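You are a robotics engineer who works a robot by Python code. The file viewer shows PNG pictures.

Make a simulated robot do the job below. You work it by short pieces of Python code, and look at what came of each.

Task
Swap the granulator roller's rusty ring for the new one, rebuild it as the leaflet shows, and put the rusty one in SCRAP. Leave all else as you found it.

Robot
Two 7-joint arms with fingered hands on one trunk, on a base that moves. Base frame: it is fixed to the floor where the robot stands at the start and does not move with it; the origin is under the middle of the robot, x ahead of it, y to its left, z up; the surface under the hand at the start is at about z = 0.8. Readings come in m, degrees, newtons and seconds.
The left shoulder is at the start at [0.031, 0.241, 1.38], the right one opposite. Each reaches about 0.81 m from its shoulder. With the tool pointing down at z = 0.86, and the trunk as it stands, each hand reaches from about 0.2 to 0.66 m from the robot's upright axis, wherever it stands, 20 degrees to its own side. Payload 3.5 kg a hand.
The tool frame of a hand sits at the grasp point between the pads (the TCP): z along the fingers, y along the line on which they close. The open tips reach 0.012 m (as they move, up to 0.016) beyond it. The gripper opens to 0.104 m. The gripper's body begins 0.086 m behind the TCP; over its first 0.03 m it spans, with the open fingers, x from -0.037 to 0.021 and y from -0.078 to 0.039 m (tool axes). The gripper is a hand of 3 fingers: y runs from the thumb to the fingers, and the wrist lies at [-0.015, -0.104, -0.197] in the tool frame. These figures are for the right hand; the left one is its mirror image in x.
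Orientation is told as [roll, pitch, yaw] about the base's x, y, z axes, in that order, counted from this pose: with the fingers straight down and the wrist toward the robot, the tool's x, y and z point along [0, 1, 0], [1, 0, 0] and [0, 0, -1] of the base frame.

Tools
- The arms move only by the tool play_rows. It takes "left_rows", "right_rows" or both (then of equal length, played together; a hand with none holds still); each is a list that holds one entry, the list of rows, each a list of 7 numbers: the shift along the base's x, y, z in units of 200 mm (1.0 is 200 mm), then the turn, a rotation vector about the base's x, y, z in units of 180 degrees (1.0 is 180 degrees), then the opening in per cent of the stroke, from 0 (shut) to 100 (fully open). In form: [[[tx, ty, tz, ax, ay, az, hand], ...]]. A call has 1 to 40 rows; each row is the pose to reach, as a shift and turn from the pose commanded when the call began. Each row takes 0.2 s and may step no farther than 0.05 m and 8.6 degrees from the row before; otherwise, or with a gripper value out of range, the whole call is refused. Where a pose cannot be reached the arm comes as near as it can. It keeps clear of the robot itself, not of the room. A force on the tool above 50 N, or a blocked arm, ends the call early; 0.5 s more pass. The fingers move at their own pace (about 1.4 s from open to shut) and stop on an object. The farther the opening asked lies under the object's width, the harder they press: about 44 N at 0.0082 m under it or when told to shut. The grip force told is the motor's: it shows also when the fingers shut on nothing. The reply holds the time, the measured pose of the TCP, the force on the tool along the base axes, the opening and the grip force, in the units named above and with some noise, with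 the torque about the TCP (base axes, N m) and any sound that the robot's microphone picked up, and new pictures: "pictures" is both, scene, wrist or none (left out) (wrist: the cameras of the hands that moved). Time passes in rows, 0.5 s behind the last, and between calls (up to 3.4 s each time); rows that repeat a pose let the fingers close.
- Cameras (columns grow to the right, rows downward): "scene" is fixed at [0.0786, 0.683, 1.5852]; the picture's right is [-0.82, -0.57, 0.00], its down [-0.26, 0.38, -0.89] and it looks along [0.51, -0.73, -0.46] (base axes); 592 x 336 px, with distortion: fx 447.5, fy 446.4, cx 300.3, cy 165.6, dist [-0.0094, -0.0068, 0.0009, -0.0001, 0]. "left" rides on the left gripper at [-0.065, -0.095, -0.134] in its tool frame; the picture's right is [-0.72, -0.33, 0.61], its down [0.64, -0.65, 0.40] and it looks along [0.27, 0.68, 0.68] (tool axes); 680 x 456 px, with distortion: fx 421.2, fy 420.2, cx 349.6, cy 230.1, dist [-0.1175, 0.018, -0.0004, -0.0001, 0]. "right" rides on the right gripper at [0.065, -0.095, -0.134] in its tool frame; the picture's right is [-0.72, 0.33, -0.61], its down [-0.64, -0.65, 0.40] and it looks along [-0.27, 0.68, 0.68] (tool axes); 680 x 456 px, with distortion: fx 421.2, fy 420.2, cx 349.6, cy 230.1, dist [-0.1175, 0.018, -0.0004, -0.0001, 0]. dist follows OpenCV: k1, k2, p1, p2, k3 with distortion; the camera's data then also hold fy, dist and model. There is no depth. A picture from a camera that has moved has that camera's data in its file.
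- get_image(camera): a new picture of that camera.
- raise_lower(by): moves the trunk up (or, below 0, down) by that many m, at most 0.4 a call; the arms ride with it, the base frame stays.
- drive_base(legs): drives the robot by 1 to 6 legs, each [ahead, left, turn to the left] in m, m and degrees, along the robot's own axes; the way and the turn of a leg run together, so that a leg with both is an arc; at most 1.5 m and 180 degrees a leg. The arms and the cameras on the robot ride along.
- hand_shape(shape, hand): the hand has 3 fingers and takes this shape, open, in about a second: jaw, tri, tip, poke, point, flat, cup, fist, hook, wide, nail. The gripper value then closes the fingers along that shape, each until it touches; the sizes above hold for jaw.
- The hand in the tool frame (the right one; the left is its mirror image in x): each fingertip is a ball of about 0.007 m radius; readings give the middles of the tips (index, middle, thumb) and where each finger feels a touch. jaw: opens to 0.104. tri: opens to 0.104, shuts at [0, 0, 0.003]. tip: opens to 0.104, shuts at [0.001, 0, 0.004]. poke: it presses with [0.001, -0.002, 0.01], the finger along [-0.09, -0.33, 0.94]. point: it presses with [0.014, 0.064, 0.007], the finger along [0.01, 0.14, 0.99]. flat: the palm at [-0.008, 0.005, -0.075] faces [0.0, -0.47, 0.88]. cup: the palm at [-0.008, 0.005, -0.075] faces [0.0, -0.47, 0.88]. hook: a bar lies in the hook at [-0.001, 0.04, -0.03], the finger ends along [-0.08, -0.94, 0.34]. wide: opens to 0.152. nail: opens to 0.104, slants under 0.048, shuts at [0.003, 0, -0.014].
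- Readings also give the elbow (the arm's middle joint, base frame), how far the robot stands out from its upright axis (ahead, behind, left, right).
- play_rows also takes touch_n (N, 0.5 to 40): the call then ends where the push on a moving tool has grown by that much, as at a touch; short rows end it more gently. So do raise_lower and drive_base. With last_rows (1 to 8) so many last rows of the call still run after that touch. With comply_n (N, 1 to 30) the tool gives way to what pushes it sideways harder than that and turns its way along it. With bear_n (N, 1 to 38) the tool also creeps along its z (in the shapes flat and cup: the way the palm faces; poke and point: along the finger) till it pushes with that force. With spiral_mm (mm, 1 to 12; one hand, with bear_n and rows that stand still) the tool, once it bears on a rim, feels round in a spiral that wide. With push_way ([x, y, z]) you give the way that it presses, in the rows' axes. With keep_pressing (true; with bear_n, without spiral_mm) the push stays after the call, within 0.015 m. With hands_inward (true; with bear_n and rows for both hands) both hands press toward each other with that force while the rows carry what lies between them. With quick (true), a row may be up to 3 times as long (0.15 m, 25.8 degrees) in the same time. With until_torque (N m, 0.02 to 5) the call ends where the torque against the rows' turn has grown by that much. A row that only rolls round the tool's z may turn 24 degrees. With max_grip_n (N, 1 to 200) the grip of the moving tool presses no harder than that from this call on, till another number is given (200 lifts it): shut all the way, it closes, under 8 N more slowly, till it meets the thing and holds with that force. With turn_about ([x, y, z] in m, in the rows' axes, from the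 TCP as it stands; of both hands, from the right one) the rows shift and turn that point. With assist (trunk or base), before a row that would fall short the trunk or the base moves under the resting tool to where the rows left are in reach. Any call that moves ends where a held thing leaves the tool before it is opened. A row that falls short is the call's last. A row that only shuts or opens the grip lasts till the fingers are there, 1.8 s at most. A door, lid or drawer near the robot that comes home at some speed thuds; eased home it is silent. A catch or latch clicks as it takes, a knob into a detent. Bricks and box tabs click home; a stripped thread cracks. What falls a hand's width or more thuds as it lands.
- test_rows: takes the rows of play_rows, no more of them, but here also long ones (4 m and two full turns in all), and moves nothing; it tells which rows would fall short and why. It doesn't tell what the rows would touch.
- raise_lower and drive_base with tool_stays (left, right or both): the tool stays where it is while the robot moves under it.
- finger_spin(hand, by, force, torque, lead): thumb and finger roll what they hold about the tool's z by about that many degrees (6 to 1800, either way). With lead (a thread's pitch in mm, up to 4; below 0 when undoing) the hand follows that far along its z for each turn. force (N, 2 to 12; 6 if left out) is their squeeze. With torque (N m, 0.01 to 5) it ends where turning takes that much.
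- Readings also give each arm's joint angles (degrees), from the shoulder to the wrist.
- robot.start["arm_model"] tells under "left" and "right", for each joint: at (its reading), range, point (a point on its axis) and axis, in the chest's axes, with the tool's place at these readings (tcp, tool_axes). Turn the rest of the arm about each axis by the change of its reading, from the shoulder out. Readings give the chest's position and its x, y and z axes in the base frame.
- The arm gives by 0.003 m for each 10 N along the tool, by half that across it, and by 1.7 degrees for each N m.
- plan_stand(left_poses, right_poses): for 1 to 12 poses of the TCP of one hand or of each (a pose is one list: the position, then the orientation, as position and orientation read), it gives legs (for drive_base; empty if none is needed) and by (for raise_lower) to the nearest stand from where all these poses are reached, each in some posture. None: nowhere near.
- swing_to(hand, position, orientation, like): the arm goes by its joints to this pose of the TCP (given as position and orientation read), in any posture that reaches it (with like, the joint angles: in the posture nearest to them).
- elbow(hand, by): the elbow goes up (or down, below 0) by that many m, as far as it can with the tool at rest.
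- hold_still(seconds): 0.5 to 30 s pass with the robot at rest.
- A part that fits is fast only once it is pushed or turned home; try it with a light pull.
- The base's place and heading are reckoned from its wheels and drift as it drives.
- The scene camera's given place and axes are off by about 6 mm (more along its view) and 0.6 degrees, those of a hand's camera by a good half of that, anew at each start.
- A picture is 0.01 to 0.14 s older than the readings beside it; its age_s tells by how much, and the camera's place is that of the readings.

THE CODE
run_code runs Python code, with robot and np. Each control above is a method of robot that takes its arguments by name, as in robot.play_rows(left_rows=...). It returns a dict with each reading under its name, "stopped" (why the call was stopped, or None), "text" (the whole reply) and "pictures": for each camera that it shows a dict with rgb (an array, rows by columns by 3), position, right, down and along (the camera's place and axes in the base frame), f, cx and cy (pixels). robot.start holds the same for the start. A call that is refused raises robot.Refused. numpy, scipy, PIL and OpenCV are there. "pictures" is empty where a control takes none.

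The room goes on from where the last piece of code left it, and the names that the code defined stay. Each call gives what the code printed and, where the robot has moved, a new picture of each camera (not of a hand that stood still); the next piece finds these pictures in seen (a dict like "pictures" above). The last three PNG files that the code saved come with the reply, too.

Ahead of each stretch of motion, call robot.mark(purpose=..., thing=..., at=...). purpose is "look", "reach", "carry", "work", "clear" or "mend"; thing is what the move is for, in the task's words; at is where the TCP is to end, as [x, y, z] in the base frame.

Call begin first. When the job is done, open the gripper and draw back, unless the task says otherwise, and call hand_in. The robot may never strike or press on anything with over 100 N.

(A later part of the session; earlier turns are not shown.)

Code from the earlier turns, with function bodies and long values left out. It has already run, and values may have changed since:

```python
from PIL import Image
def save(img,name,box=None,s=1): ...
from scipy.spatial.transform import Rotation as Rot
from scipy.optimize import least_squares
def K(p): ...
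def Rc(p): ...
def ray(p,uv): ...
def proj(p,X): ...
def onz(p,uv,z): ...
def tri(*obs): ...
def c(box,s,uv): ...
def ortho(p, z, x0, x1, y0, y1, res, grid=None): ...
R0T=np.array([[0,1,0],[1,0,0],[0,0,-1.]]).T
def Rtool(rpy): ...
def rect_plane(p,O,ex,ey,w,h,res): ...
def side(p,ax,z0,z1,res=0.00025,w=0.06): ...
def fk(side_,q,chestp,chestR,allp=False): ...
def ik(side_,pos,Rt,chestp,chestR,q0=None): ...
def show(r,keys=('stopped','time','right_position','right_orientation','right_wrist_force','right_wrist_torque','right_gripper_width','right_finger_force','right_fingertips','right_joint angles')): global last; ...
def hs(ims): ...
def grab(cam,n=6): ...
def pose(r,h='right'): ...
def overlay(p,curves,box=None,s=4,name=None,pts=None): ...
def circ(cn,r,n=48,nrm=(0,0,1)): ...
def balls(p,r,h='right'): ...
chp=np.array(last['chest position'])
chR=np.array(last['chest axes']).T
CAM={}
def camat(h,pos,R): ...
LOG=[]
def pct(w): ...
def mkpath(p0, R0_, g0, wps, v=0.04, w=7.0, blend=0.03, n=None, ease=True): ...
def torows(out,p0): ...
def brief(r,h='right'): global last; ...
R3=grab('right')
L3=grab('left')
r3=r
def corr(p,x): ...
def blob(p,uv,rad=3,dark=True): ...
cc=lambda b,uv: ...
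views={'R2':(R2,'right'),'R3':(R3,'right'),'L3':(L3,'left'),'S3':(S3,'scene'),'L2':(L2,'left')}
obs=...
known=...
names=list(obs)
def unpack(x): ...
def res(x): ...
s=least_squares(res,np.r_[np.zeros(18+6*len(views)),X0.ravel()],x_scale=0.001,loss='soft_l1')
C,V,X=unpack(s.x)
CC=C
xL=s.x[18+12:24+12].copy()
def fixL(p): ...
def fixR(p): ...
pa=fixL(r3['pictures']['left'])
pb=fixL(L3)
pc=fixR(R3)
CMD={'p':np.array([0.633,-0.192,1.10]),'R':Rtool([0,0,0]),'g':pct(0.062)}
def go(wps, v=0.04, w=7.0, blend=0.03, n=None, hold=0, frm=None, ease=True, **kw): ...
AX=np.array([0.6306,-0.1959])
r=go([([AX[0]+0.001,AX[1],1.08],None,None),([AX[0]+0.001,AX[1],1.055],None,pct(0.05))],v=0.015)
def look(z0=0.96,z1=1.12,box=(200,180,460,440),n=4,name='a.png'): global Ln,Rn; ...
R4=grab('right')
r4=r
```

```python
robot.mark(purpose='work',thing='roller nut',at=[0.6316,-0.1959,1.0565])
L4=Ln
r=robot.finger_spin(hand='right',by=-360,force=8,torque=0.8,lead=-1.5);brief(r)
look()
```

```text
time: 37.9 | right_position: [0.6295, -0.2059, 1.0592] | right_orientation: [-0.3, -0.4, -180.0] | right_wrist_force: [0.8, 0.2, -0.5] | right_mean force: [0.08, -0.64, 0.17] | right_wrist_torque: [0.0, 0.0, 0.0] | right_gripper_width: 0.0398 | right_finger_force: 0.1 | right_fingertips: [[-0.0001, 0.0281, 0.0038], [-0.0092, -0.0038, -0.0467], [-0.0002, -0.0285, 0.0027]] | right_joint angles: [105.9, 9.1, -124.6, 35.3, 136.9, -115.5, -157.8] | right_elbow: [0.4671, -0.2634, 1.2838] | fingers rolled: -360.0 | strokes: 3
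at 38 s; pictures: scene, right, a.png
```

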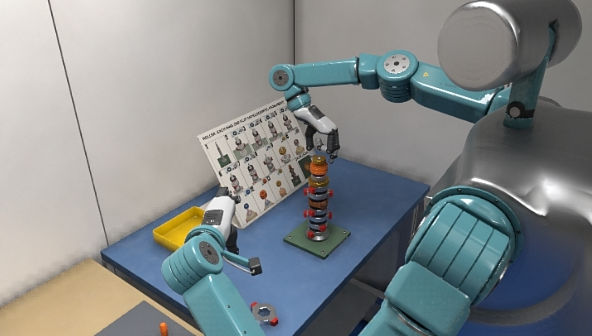

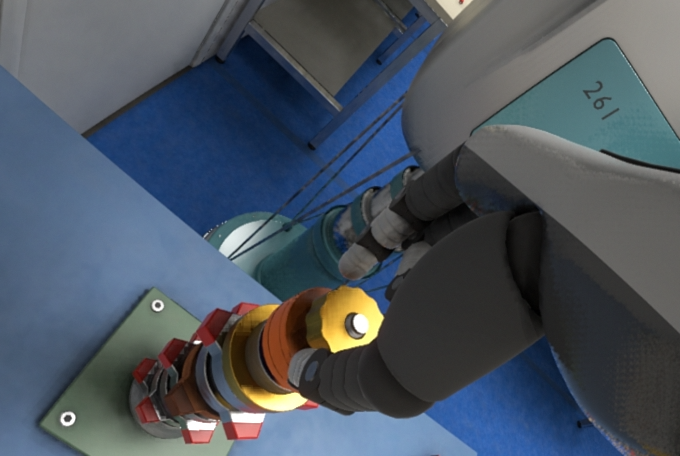

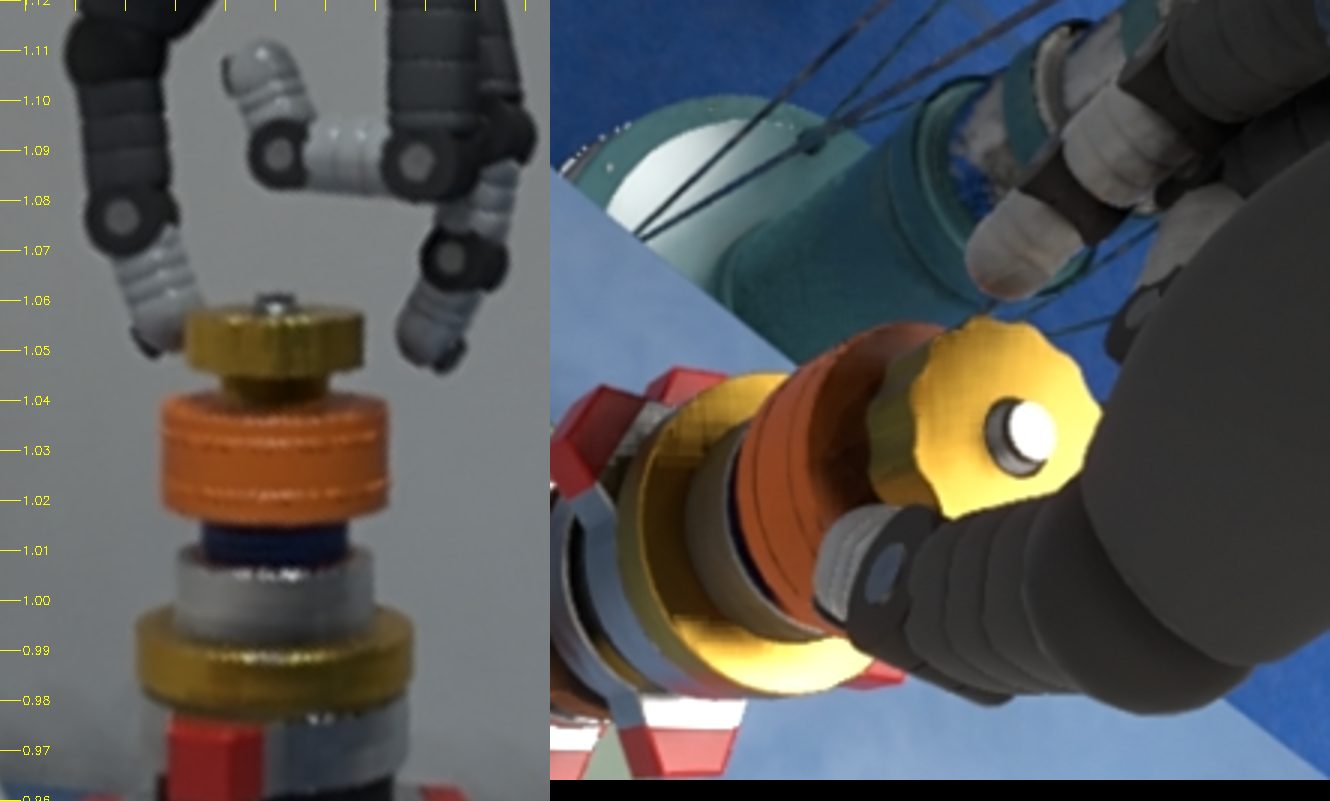

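```python
R5=grab('right');r5=last
print(robot.test_rows(right_rows=[[[0,0,0,0,0,0,40]]]))
pos,R=pose(last);print([ (pos+R@t).round(4) for t in np.array(last['right_fingertips'])])
rows=[[0,0,0.025*min(1,k/3),0,0,-k/22,60] for k in range(1,23)]
print(robot.test_rows(right_rows=[rows])['text'])
a=side(L4,AX,1.03,1.07,0.00005,0.03);b=side(Ln,AX,1.03,1.07,0.00005,0.03)
Image.fromarray(hs([a[:,:600],b[:,:600]])).save('a.png')
```

```text
{'stopped': None, 'text': 'every row is in reach\nright fingertips at the last pose, as now bent (base frame): [[0.601, -0.205, 1.055], [0.633, -0.197, 1.105], [0.657, -0.205, 1.055]]', 'every row is in reach': '', 'right fingertips at the last pose, as now bent (base frame)': [[0.601, -0.205, 1.055], [0.633, -0.197, 1.105], [0.657, -0.205, 1.055]], 'pictures': {}}
[array([ 0.6014, -0.2058,  1.0556]), array([ 0.6336, -0.1969,  1.1059]), array([ 0.658 , -0.2057,  1.0563])]
every row is in reach
right fingertips at the last pose, as now bent (base frame): [[0.657, -0.205, 1.06], [0.624, -0.214, 1.11], [0.601, -0.205, 1.06]]
at 38 s; pictures: scene, a.png
```

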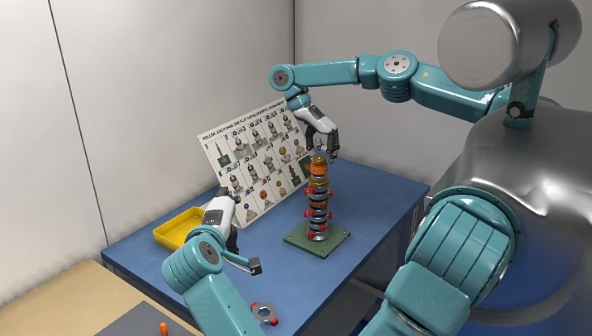

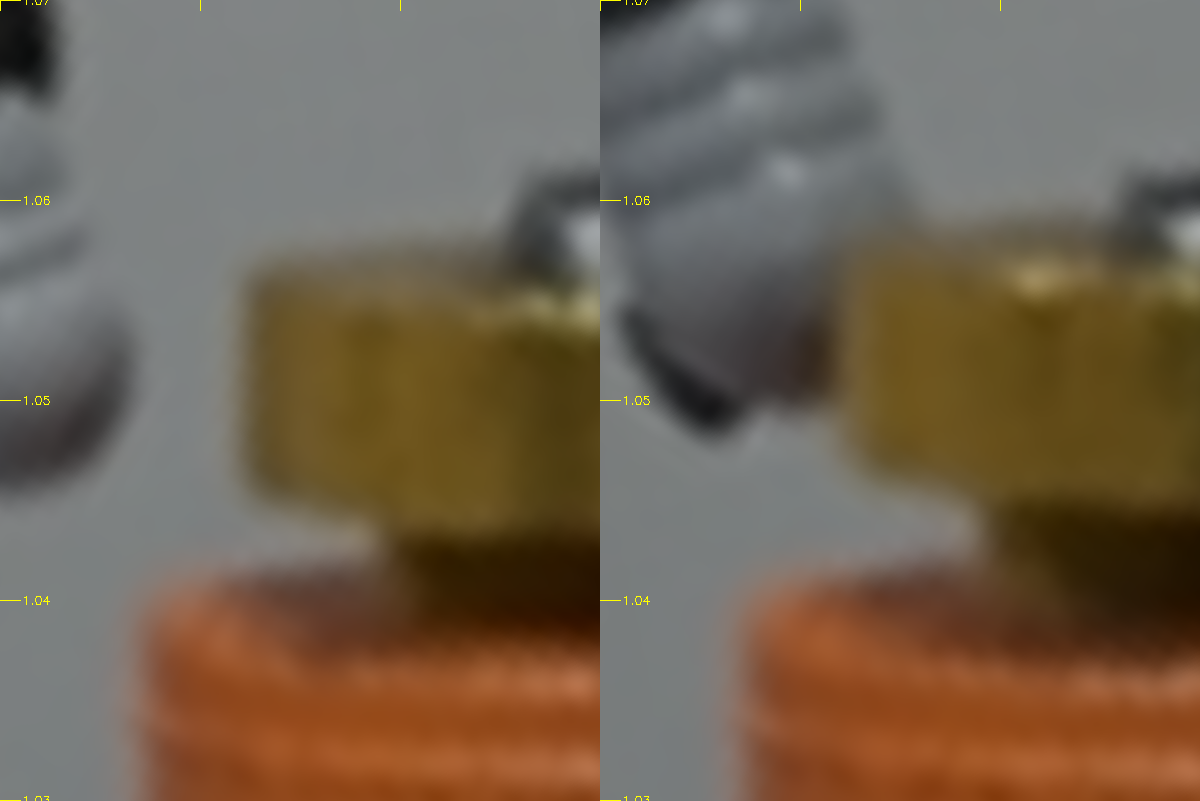

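```python
p0=np.array([0.6293,-0.2054,1.0587]);p1=np.array([AX[0]+0.0003,AX[1],1.0565])
n=24;tt=np.linspace(0,n,2001);vel=np.minimum(1,np.minimum(tt,n-tt)/2);u=np.cumsum(vel);u/=u[-1];us=np.interp(np.arange(1,n+1),tt,u)
rows=[[*((p1-p0)*min(1,max(0,(k-1)/6))/0.2),0,0,-us[k],pct(0.06) if k<n-3 else pct(0.046)] for k in range(n)]
print(robot.test_rows(right_rows=[rows])['text'])
robot.mark(purpose='mend',thing='roller nut',at=p1.tolist())
r=robot.play_rows(right_rows=[rows]);brief(r)
look();R6=grab('right');r6=r
```

```text
every row is in reach
right fingertips at the last pose, as now bent (base frame): [[0.658, -0.196, 1.052], [0.626, -0.205, 1.103], [0.602, -0.196, 1.053]]
time: 43.2 | right_position: [0.6302, -0.1964, 1.0562] | right_orientation: [0.0, -0.5, -0.1] | right_wrist_force: [0.2, -0.4, -0.1] | right_wrist_torque: [-0.04, 0.04, 0.0] | right_gripper_width: 0.0446 | right_finger_force: 0.0 | right_fingertips: [[-0.0004, 0.0301, 0.0042], [-0.0092, -0.0038, -0.0467], [0.0003, -0.0318, 0.0029]] | right_joint angles: [122.7, 44.4, -122.7, 115.3, 63.0, -58.7, 81.0] | right_elbow: [0.3806, -0.4343, 1.3404] | right joints allow a turn about the tool's z of: [130.0, -200.0]
at 43 s; pictures: scene, right, a.png
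```

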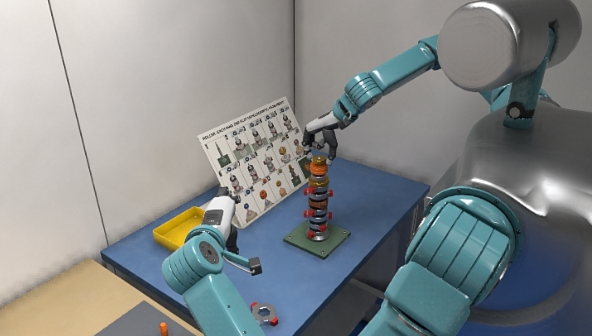

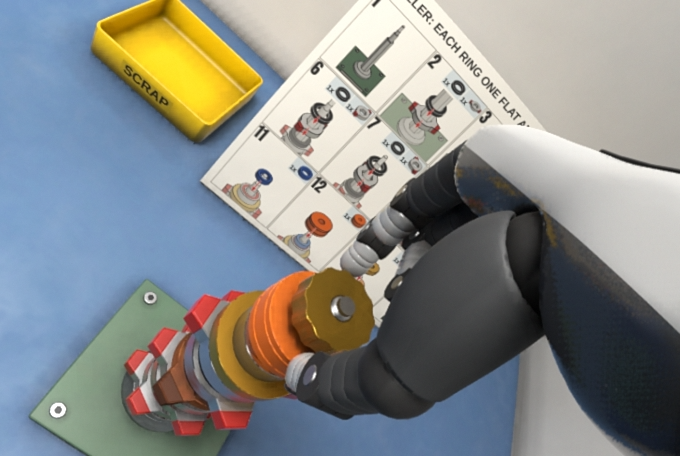

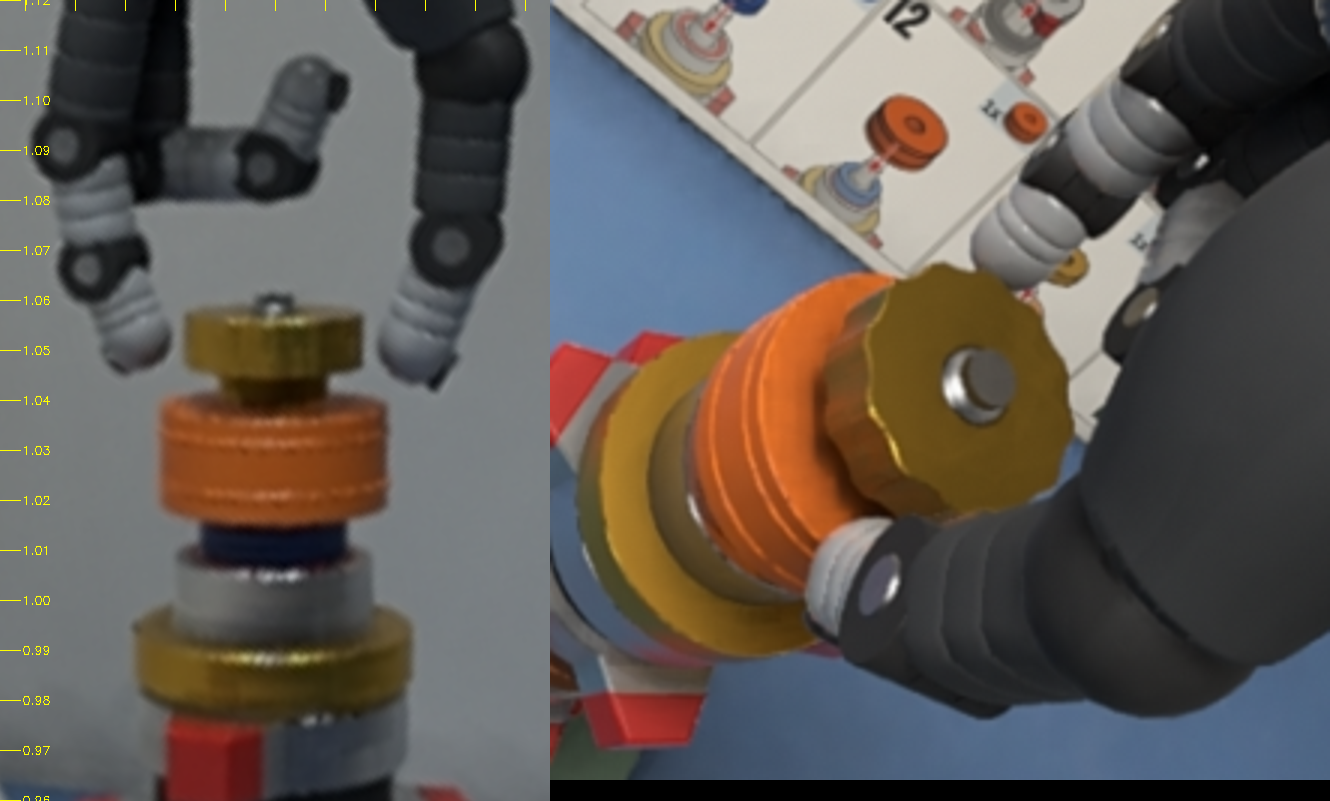

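```python
ims=[]
for p in (R3,R4,R5,R6):
    q=fixR(p);row=[]
    for X_ in ([AX[0],AX[1],1.062],X[1],X[2],X[3],X[4]):
        u=proj(q,X_)[0]
        if 16<u[0]<664 and 16<u[1]<440:
            box=(int(u[0])-16,int(u[1])-16,int(u[0])+16,int(u[1])+16);row.append(overlay(q,[np.array([X_])],box,8));print(box[:2],end=' ')
        else: row.append(np.zeros((256,256,3),np.uint8));print(None,end=' ')
    print();ims.append(np.hstack(row))
Image.fromarray(np.vstack(ims)).save('a.png')
```

```text
(276, 324) (124, 297) (40, 401) None (215, 362) 
(331, 293) (136, 281) (44, 394) None (234, 352) 
(341, 313) None (236, 361) (138, 291) (47, 406) 
(328, 291) (133, 281) (42, 395) None (232, 352)
at 43 s; pictures: a.png
```

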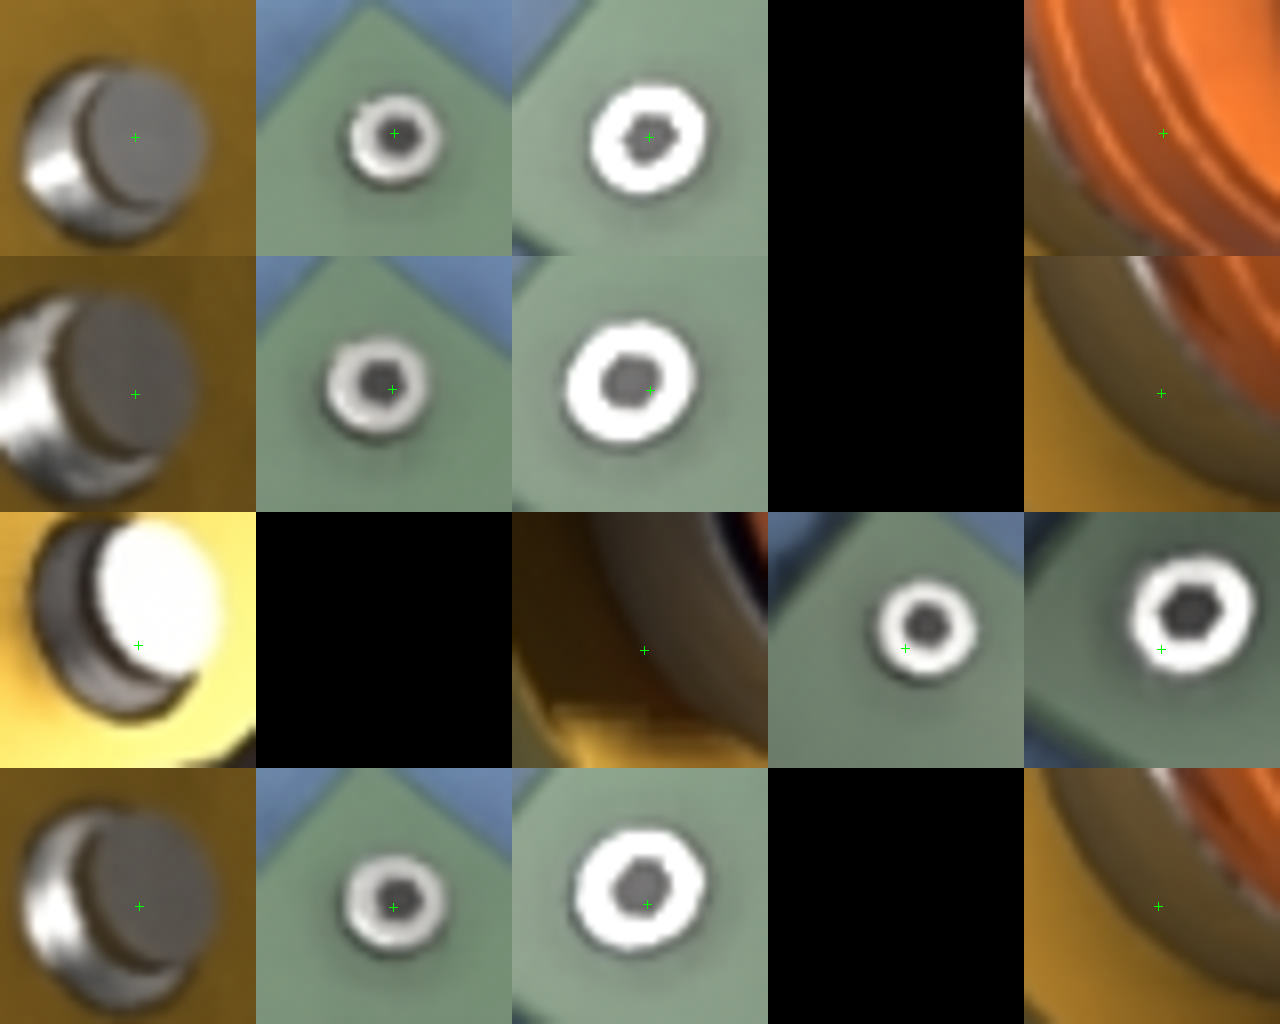

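```python
views.update({'R4':(R4,'right'),'R5':(R5,'right'),'R6':(R6,'right')})
def cz(org,uv,i,j): return c(org,8,(uv[0]-256*j,uv[1]-256*i))
obs['top'].update({'R3':cz((276,324),(147,137),0,0),'R4':cz((331,293),(130,372),1,0),'R5':cz((341,313),(160,597),2,0),'R6':cz((328,291),(151,887),3,0)})
obs['bfl'].update({'R3':cz((124,297),(398,135),0,1),'R4':cz((136,281),(381,383),1,1),'R6':cz((133,281),(399,900),3,1)})
obs['bnl'].update({'R3':cz((40,401),(651,138),0,2),'R4':cz((44,394),(631,381),1,2),'R6':cz((42,395),(642,887),3,2)})
obs['bnr'].update({'R5':cz((138,291),(927,625),2,3)});obs['bfr'].update({'R5':cz((47,406),(1190,611),2,4)})
def res(x):
    C,V,X=unpack(x);o=[]
    for n,Xp in zip(names,X):
        for v,uv in obs[n].items(): o+=list((proj(V[v],Xp)[0]-uv)/0.4)
    for v,Xp,uv in known: o+=list((proj(V[v],Xp)[0]-uv)/(4 if v=='R3' else 2))
    sg=np.r_[[0.002]*3,[0.004]*3];o+=list(x[:6]/sg)+list(x[6:12]/sg)+list(x[12:18]/sg/1.8)
    o+=list(x[18:18+6*len(views)]/np.tile([0.0005]*3+[0.0015]*3,len(views)))
    D=dict(zip(names,X));bs=np.array([D[k] for k in('bfl','bnl','bnr','bfr')])
    o+=list((bs[:,2]-bs[:,2].mean())/0.0003)+list((bs[:,:2].mean(0)-D['top'][:2])/0.0003)
    return np.array(o)
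s=least_squares(res,np.r_[np.zeros(18+6*len(views)),X.ravel()],x_scale=0.001,loss='soft_l1')
C,V,X=unpack(s.x);print(C,np.round(s.fun[:90],1));print(dict(zip(names,X.round(4))))
print(s.x[18:18+6*len(views)].reshape(-1,6)*1000)
cov=np.linalg.inv(s.jac.T@s.jac);print(np.sqrt(np.diag(cov))[[0,1,2,3,4,5,18+6*len(views),19+6*len(views),20+6*len(views)]]*1000)
for p,r_ in ((R3,r3),(R4,r4),(R5,r5),(R6,r6)):
    pos,R=pose(r_);print(R.T@(p['position']-pos),Rot.from_matrix((R.T@Rc(p).T)@CAM['right'][1].T).as_rotvec(degrees=True))
```

```text
{'right': array([-0.0003,  0.0011,  0.0002, -0.0035,  0.0001,  0.0022]), 'left': array([-0.001 ,  0.0018, -0.0012, -0.0049, -0.0049, -0.0036]), 'scene': array([ 0.0007, -0.0003,  0.0004, -0.007 ,  0.0001, -0.0046])} [-0.1  0.2 -0.1 -0.4 -1.   0.2  0.1 -0.8  0.   0.4  0.  -0.1 -0.1  0.   0.2  0.1  0.1  0.3  0.5 -0.   0.3  0.   0.4 -0.  -0.4 -0.5 -0.5 -0.4  0.3
 -0.2  0.  -0.4  0.4  0.7 -0.  -0.1 -0.8  0.2 -0.1 -0.3  0.1 -0.1  1.3 -0.8 -0.   0.6 -0.1  0.2 -0.2 -0.   0.1 -0.1  0.   0.  -0.1  0.   0.3  0.1
  0.1  0.1 -0.2 -0.1  0.1  1.  -0.9 -0.  -0.1 -0.3 -0.2  0.5 -0.1  0.2 -0.2 -0.   0.  -0.   0.1  0.   0.4 -0.6  0.7 -0.7 -0.9  1.5  1.2 -1.2  0.5
  0.7 -0.6  0.5]
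{'top': array([ 0.6296, -0.1959,  1.0627]), 'bfl': array([ 0.6861, -0.141 ,  0.8155]), 'bnl': array([ 0.5738, -0.1391,  0.8154]), 'bnr': array([ 0.5729, -0.251 ,  0.8155]), 'bfr': array([ 0.6853, -0.2526,  0.8154]), 'oh': array([ 0.8545, -0.2299,  0.8556]), 'bi': array([ 0.8696, -0.1798,  0.88  ]), 'gh': array([ 0.8558, -0.3112,  0.8544]), 'gi': array([ 0.8705, -0.3404,  0.8808]), 'oi': array([ 0.8705, -0.2603,  0.8802]), 'fa': array([ 0.8514, -0.4719,  0.846 ])}
[[-0.196  -0.066   0.0033  1.1215 -0.7452 -0.0996]
 [-0.098  -0.6787  0.0398 -0.8056 -0.0722  1.6955]
 [-0.2733  0.0448  0.0235 -0.4446 -1.8221 -0.7752]
 [ 0.0127 -0.0052  0.0067 -0.2198  0.0025 -0.1689]
 [ 0.195   0.0399 -0.0886 -0.0081  0.8258  0.3203]
 [ 0.3417  0.3835  0.1459  0.0862  2.4447  0.4919]
 [ 0.0463  0.031  -0.1295 -0.3971 -0.3054 -0.6044]
 [-0.0702  0.2106 -0.0464 -0.263  -0.2268 -0.7405]]
[0.8259 0.674  1.1057 2.3865 1.9444 2.1203 0.3917 0.3723 1.1903]
[ 0.0652 -0.0952 -0.1347] [-0.0368 -0.0549 -0.1195]
[ 0.0667 -0.095  -0.1347] [ 0.0407  0.0616 -0.147 ]
[ 0.0649 -0.0928 -0.1335] [-0.0672  0.065  -0.1381]
[ 0.0655 -0.0939 -0.1351] [ 0.1036  0.008  -0.1033]
at 43 s; pictures: none, as the robot has not moved
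```

```python
CC=C;xL=s.x[18+12:24+12].copy();AX=X[0,:2].copy();ZT=X[0,2]
def cmdpose():
    T=[]
    for k in range(10):
        d=(k-4.5)*0.0001/0.2
        t=robot.test_rows(right_rows=[[[d,d,d,0,0,0,float(CMD['g'])]]])
        T.append([v for k_,v in t.items() if k_.startswith('right fingertips')][0])
    T=np.mean(T,0);F=np.array(last['right_fingertips'])
    Rr,_=Rot.align_vectors(T-T.mean(0),F-F.mean(0));R=Rr.as_matrix()
    return T.mean(0)-R@F.mean(0),R
def rpy(R): return Rot.from_matrix(R@R0T.T).as_euler('xyz',degrees=True)
CMD['g']=pct(0.046)
p_,R_=cmdpose();print(p_,rpy(R_))
robot.mark(purpose='work',thing='roller nut',at=[0.630,-0.196,1.064])
r=robot.finger_spin(hand='right',by=-1800,force=6,lead=-1.5);brief(r)
look()
```

```text
[ 0.6305 -0.1958  1.0564] [-0.3575 -0.7857  0.6287]
time: 107.3 | right_position: [0.6277, -0.1968, 1.0625] | right_orientation: [0.0, 0.5, 179.0] | right_wrist_force: [-0.1, -0.6, 0.7] | right_mean force: [-0.09, -0.17, 0.27] | right_wrist_torque: [0.02, 0.01, 0.02] | right_gripper_width: 0.041 | right_finger_force: 0.0 | right_fingertips: [[0.0001, 0.0276, 0.0039], [-0.0087, -0.0038, -0.0472], [-0.0001, -0.027, 0.0035]] | right_joint angles: [105.6, 10.2, -118.8, 37.9, 133.2, -115.3, -153.5] | right_elbow: [0.4639, -0.2669, 1.2859] | fingers rolled: -720.0 | strokes: 7
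at 107 s; pictures: scene, right, a.png
```

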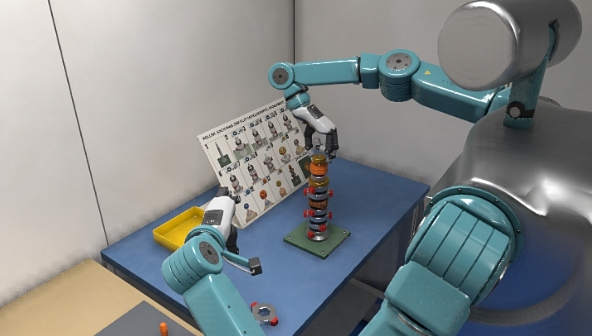

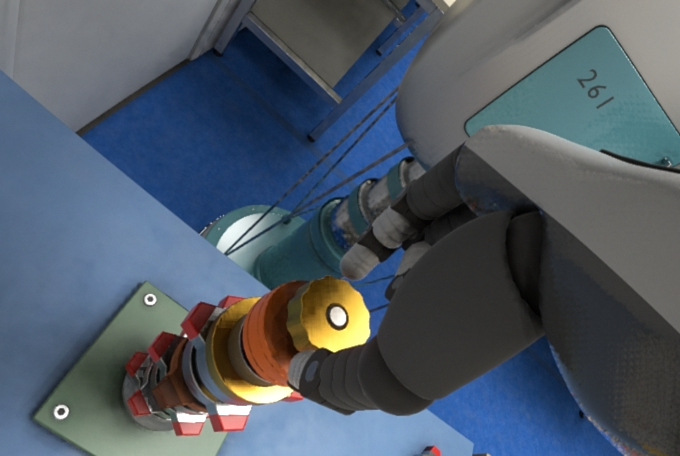

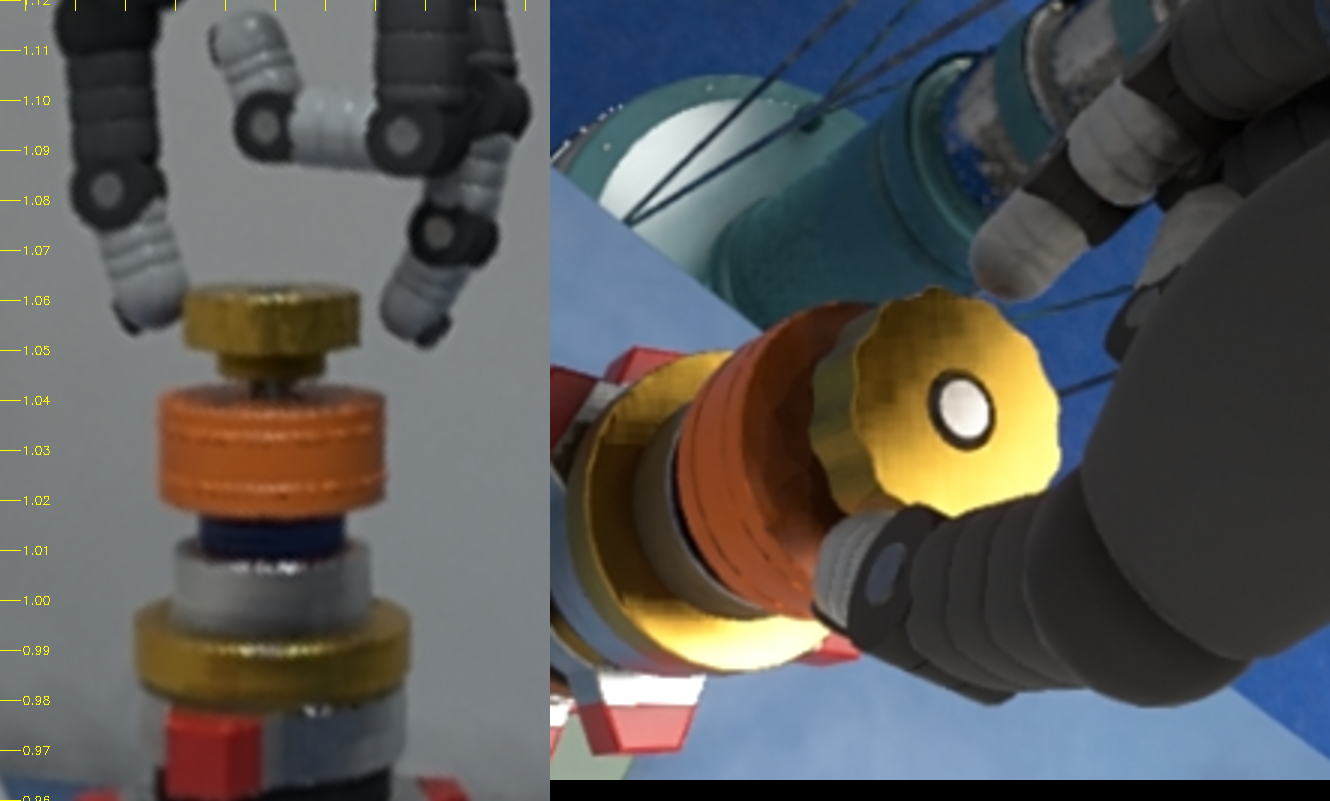

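```python
def sync(verbose=True):
    T=[]
    for k in range(10):
        d=(k-4.5)*0.0001/0.2
        t=robot.test_rows(right_rows=[[[d,d,d,0,0,0,float(CMD['g'])]]])
        T.append([v for k_,v in t.items() if k_.startswith('right fingertips')][0])
    T=np.mean(T,0);F=np.array(last['right_fingertips']);pos,R=pose(last)
    CMD['p']=T.mean(0)-R@F.mean(0);CMD['R']=R
    if verbose: print('cmd',CMD['p'],'read',pos)
def prof(n,rp=2):
    tt=np.linspace(0,n,2001);vel=np.minimum(1,np.minimum(tt,n-tt)/rp);u=np.cumsum(vel);u/=u[-1];return np.interp(np.arange(1,n+1),tt,u)
def nutz(p):
    # height of the nut's top rim from the side camera
    im=side(p,AX,1.03,1.10,0.0001,0.03).astype(float)
    y=(im[...,0]+im[...,1])/2-im[...,2]
    prof_=np.c_[y[:,150:200],y[:,400:450]].mean(1);k=np.argmax(prof_>0.5*np.percentile(prof_[:np.argmax(prof_>25)+80],95))
    return 1.10-k*0.0001
CMD['g']=pct(0.044);sync()
print('nut top',nutz(Ln),nutz(fixL(L3)))
rows=[[0,0,0,0,0,-(239/180)*u,pct(0.05)] for u in prof(14)]
rows2=rows+[[0,0,0,0,0,(-239+180*u)/180,pct(0.05)] for u in prof(11)]
print(robot.test_rows(right_rows=[rows2])['text'])
q=np.array(last['right_joint angles'])
for yw in (150,120,90,60,30,0,-30,-60,-90):
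    q,e,el=ik('right',np.array([AX[0],AX[1],1.065]),Rtool([0,0,yw]),chp,chR,q);print(yw,q.round(),round(e,1),el.round(2))
```

```text
cmd [ 0.6284 -0.1965  1.0633] read [ 0.6277 -0.1968  1.0625]
nut top 1.0614000000000001 1.0572000000000001
every row is in reach
right fingertips at the last pose, as now bent (base frame): [[0.614, -0.173, 1.059], [0.637, -0.195, 1.111], [0.642, -0.221, 1.06]]
150 [  98.   20.  -93.   42.  124. -112. -122.] 0.0 [ 0.46 -0.31  1.26]
120 [ 92.  33. -81.  60. 121. -96. -89.] 0.0 [ 0.43 -0.38  1.24]
90 [ 84.  44. -69.  80. 110. -80. -56.] 0.0 [ 0.4  -0.43  1.21]
60 [ 81.  51. -67.  97.  93. -67. -18.] 0.0 [ 0.37 -0.46  1.21]
30 [ 85.  54. -74. 110.  71. -65.  27.] 0.0 [ 0.36 -0.47  1.22]
0 [ 94.  50. -86. 115.  56. -78.  68.] 0.0 [ 0.38 -0.45  1.25]
-30 [ 108.   39. -103.  111.   61.  -90.  103.] 0.0 [ 0.41 -0.41  1.3 ]
-60 [ 116.   26. -115.  100.   78.  -96.  130.] 0.0 [ 0.43 -0.35  1.34]
-90 [ 118.   16. -122.   83.   97. -101.  148.] 0.0 [ 0.45 -0.3   1.35]
at 107 s; pictures: scene
```

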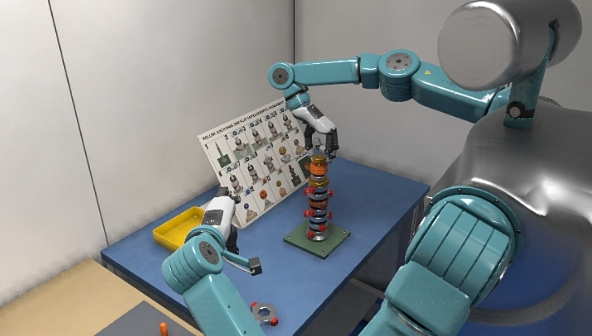

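```python
def rows_abs(seq):
    p0,R0_=CMD['p'],CMD['R'];out=[];prev=np.zeros(3)
    for p,R,g in seq:
        rv=Rot.from_matrix(R@R0_.T).as_rotvec();a=np.linalg.norm(rv)
        if a>1e-6:
            alt=rv*(1-2*np.pi/a)
            if np.linalg.norm(alt-prev)<np.linalg.norm(rv-prev): rv=alt
        prev=rv;out.append([*map(float,(np.array(p)-p0)/0.2),*map(float,rv/np.pi),float(g)])
    return out
def play(seq,quiet=False,**kw):
    global last
    r=robot.play_rows(right_rows=[rows_abs(seq)],**kw)
    if quiet: last=r;LOG.append({k:v for k,v in r.items() if k!='pictures'})
    else: brief(r)
    CMD['g']=seq[-1][2]
    if r['stopped']: print('STOPPED',r['stopped']);sync()
    else: CMD['p']=np.array(seq[-1][0],float);CMD['R']=seq[-1][1]
    return r
GO=pct(0.047)
def back(y0,y1,z,n=12):
    p0=CMD['p'].copy();p1=np.array([AX[0],AX[1],z]);E=CMD['R']@Rtool([0,0,y0]).T;ev=Rot.from_matrix(E).as_rotvec()
    seq=[]
    for u in prof(n):
        seq.append((p0+(p1-p0)*u,Rot.from_euler('z',(y1-y0)*u,degrees=True).as_matrix()@Rot.from_rotvec(ev*(1-u)).as_matrix()@Rtool([0,0,y0]),GO))
    return seq
def turn(y0,y1,z,dz,n=11,g=0):
    return [(np.array([AX[0],AX[1],z+dz*u]),Rtool([0,0,y0+(y1-y0)*u]),g) for u in prof(n)]
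z=1.0600
robot.mark(purpose='work',thing='roller nut',at=[AX[0],AX[1],z+0.002])
seq=back(179,-60,z,14);seq+=[(seq[-1][0],seq[-1][1],0)];t_=turn(-60,120,z,0.002);seq+=t_+[t_[-1]]*3
r=play(seq,max_grip_n=10)
look();print(nutz(Ln))
```

```text
time: 114.8 | right_position: [0.6295, -0.1959, 1.0622] | right_orientation: [-0.3, -0.5, 120.1] | right_wrist_force: [2.3, -1.4, -2.2] | right_mean force: [2.72, -1.57, -2.01] | right_wrist_torque: [-0.01, 0.04, -0.06] | right_gripper_width: 0.0297 | right_finger_force: 10.0 | right_fingertips: [[-0.0007, 0.021, 0.0038], [-0.0086, -0.003, -0.059], [-0.0001, -0.0232, 0.0028]] | right_touch: [[-0.0016, 0.0173, 0.004], -, [-0.0001, -0.018, 0.0025]] | right_joint angles: [98.5, 33.3, -93.4, 60.7, 130.5, -91.3, -92.6] | right_elbow: [0.4347, -0.3816, 1.2581] | right joints allow a turn about the tool's z of: [260.0, -80.0]
1.0618
at 115 s; pictures: scene, right, a.png
```

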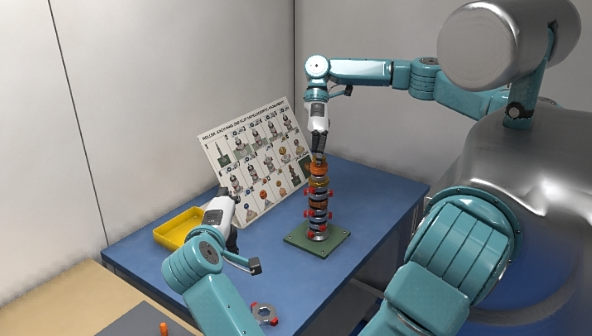

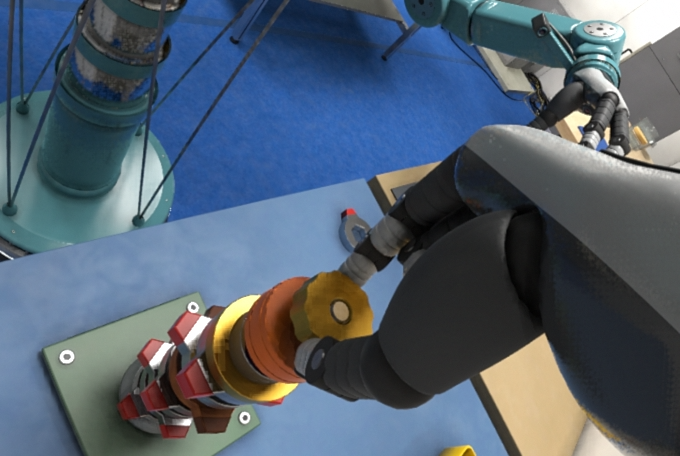

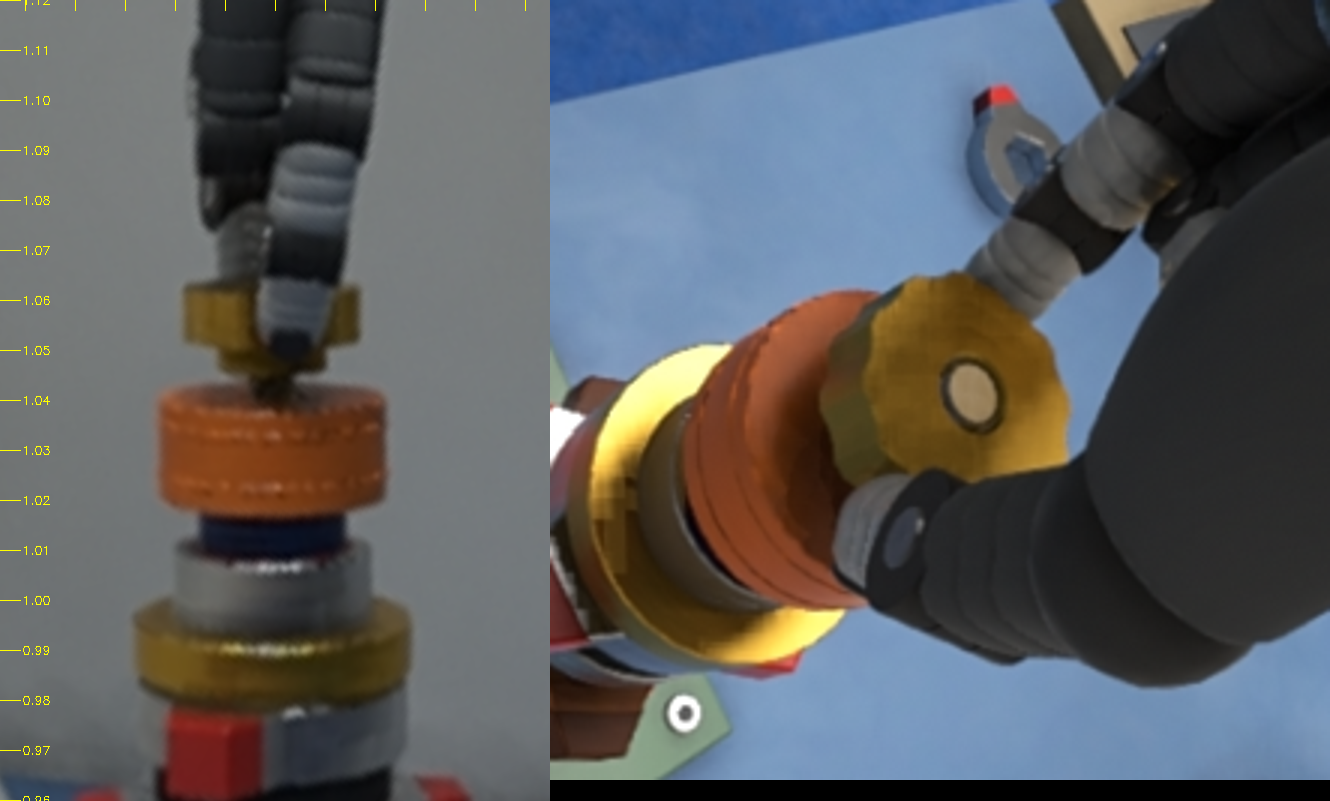

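```python
def nutz(p):
    im=side(p,AX,1.0435,1.10,0.0001,0.03).astype(float)
    y=np.clip(im[...,1]-im[...,2]-12,0,18)
    pr=np.c_[y[:,145:175],y[:,425:455]].mean(1);pr[:5]=0
    return 1.10-(pr*np.arange(len(pr))).sum()/pr.sum()*0.0001
zn=nutz(Ln);print(zn,nutz(fixL(L3)))
def unstroke():
    global zn
    z=zn+0.0045
    seq=[(CMD['p'].copy(),CMD['R'],GO)]+back(120,-60,z,11);seq+=[(seq[-1][0],seq[-1][1],0)];t_=turn(-60,120,z,0.0025);seq+=t_+[t_[-1]]*2
    r=play(seq,quiet=True)
    z1=nutz(fixL(grab('left',3)));print('nut',round(z1,4),'rise',round((z1-zn)*1000,2),'F',r.get('right_mean force'),'w',r['right_gripper_width'],r['right_finger_force'],r['time']);d=z1-zn;zn=z1
    return d,r
for k in range(6):
    robot.mark(purpose='work',thing='roller nut',at=[AX[0],AX[1],zn+0.007])
    d,r=unstroke()
    if r['stopped'] or d>0.0015 or d<0.0003 or r['right_mean force'][2]>-1.3: break
look()
```

```text
1.056653597188184 1.051421338912134
nut 1.0571 rise 0.45 F [3.81, -1.41, -0.46] w 0.0296 10.2 122.5
at 123 s; pictures: scene, a.png
```

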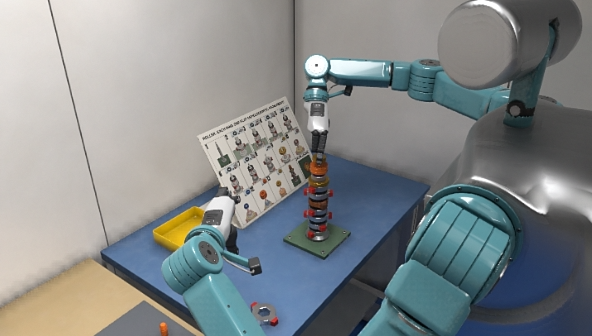

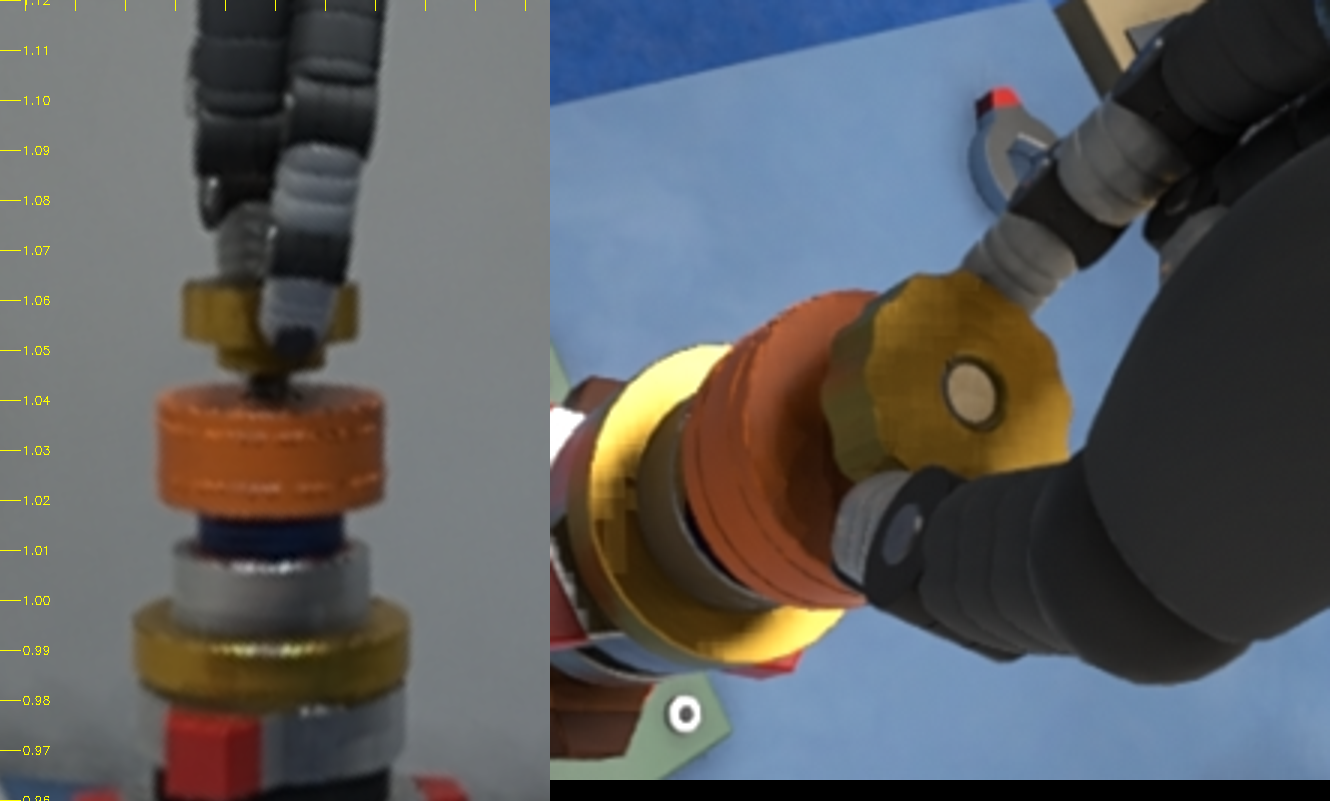

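```python
LFIX={k:V['L3'][k] for k in ('position','right','down','along')}
def fixL(p):
    q=dict(p);q.update(LFIX);return q
za=nutz(fixL(grab('left',4)));print(za,nutz(fixL(L3)),nutz(fixL(L4)))
p=CMD['p'].copy()
robot.mark(purpose='work',thing='roller nut',at=(p+[0,0,0.003]).tolist())
seq=[(p+[0,0,d],CMD['R'],0) for d in (0.0015,0.003,0.003,0.003)]
r=play(seq);look();print(nutz(Ln))
```

```text
1.0579870052583829 1.051421338912134 1.0518802883569098
time: 123.4 | right_position: [0.6301, -0.1953, 1.0628] | right_orientation: [0.1, -0.5, 120.4] | right_wrist_force: [3.0, -1.6, -6.6] | right_mean force: [3.67, -0.99, -5.95] | right_wrist_torque: [0.01, -0.01, -0.02] | right_gripper_width: 0.0292 | right_finger_force: 9.9 | right_fingertips: [[0.0, 0.0217, 0.0043], [-0.0087, -0.0023, -0.0574], [-0.0001, -0.0232, 0.0028]] | right_touch: [[0.0003, 0.017, 0.0043], -, [0.0, -0.0181, 0.0032]] | right_joint angles: [96.7, 33.1, -90.1, 60.4, 128.1, -92.7, -91.8] | right_elbow: [0.4348, -0.3823, 1.2554] | right joints allow a turn about the tool's z of: [260.0, -80.0]
1.0577554612366062
at 123 s; pictures: scene, a.png
```

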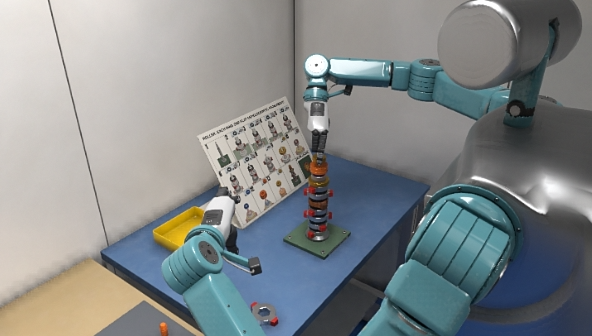

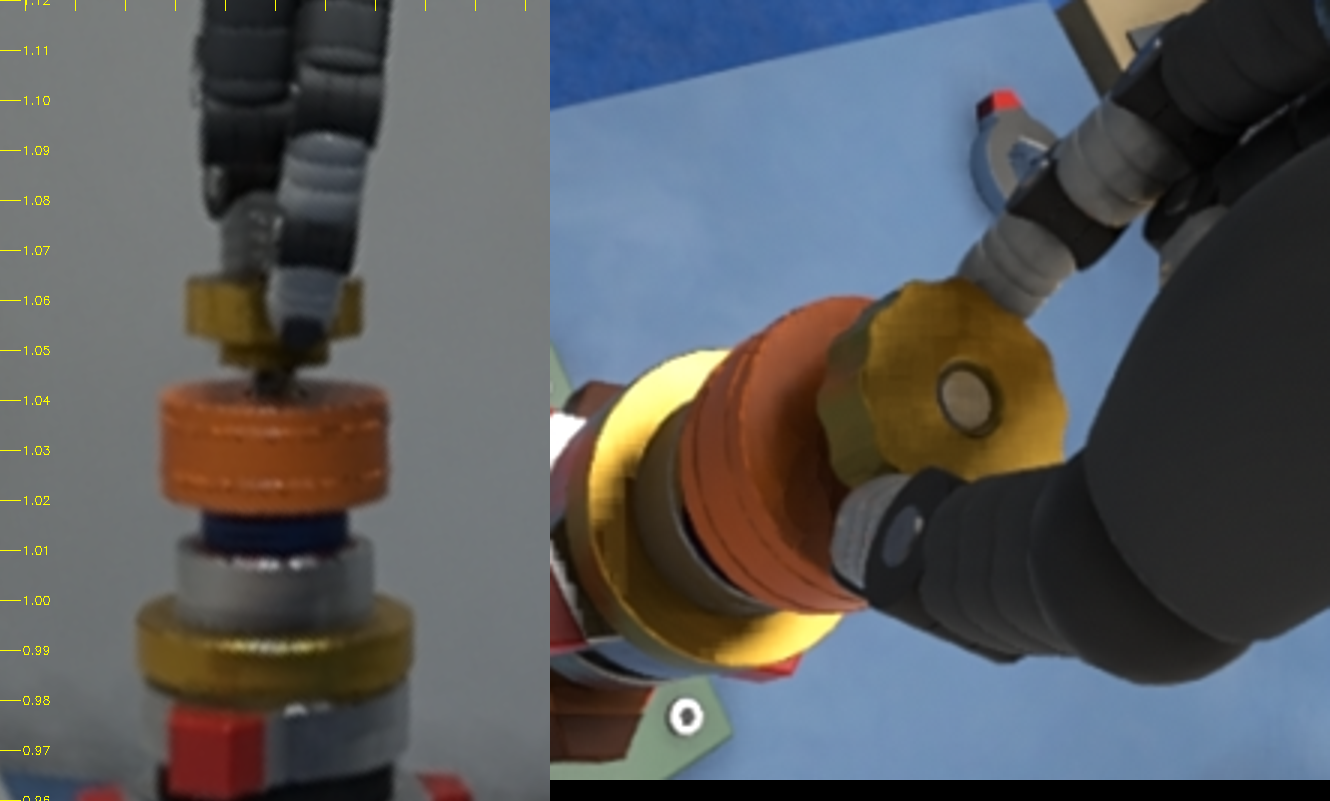

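```python
zn=1.0578
def unstroke():
    global zn
    z=zn+0.0045
    seq=[(CMD['p'].copy(),CMD['R'],GO)]+back(120,-60,z,11);seq+=[(seq[-1][0],seq[-1][1],0)];t_=turn(-60,120,z,0.001);seq+=t_
    seq+=[(t_[-1][0]+[0,0,0.002],t_[-1][1],0)]*4
    r=play(seq,quiet=True)
    z1=nutz(fixL(grab('left',3)));print('nut',round(z1,4),'rise',round((z1-zn)*1000,2),'F',r.get('right_mean force'),'w',r['right_gripper_width'],r['right_finger_force'],r['time']);d=z1-zn;zn=z1
    return d,r
for k in range(8):
    robot.mark(purpose='work',thing='roller nut',at=[AX[0],AX[1],zn+0.0075])
    d,r=unstroke()
    if r['stopped'] or d>0.0017 or d<0.0002 or r['right_mean force'][2]>-1.5: break
look()
```

```text
nut 1.0602 rise 2.38 F [2.78, 1.86, -1.21] w 0.0286 9.8 131.9
at 132 s; pictures: scene, a.png
```

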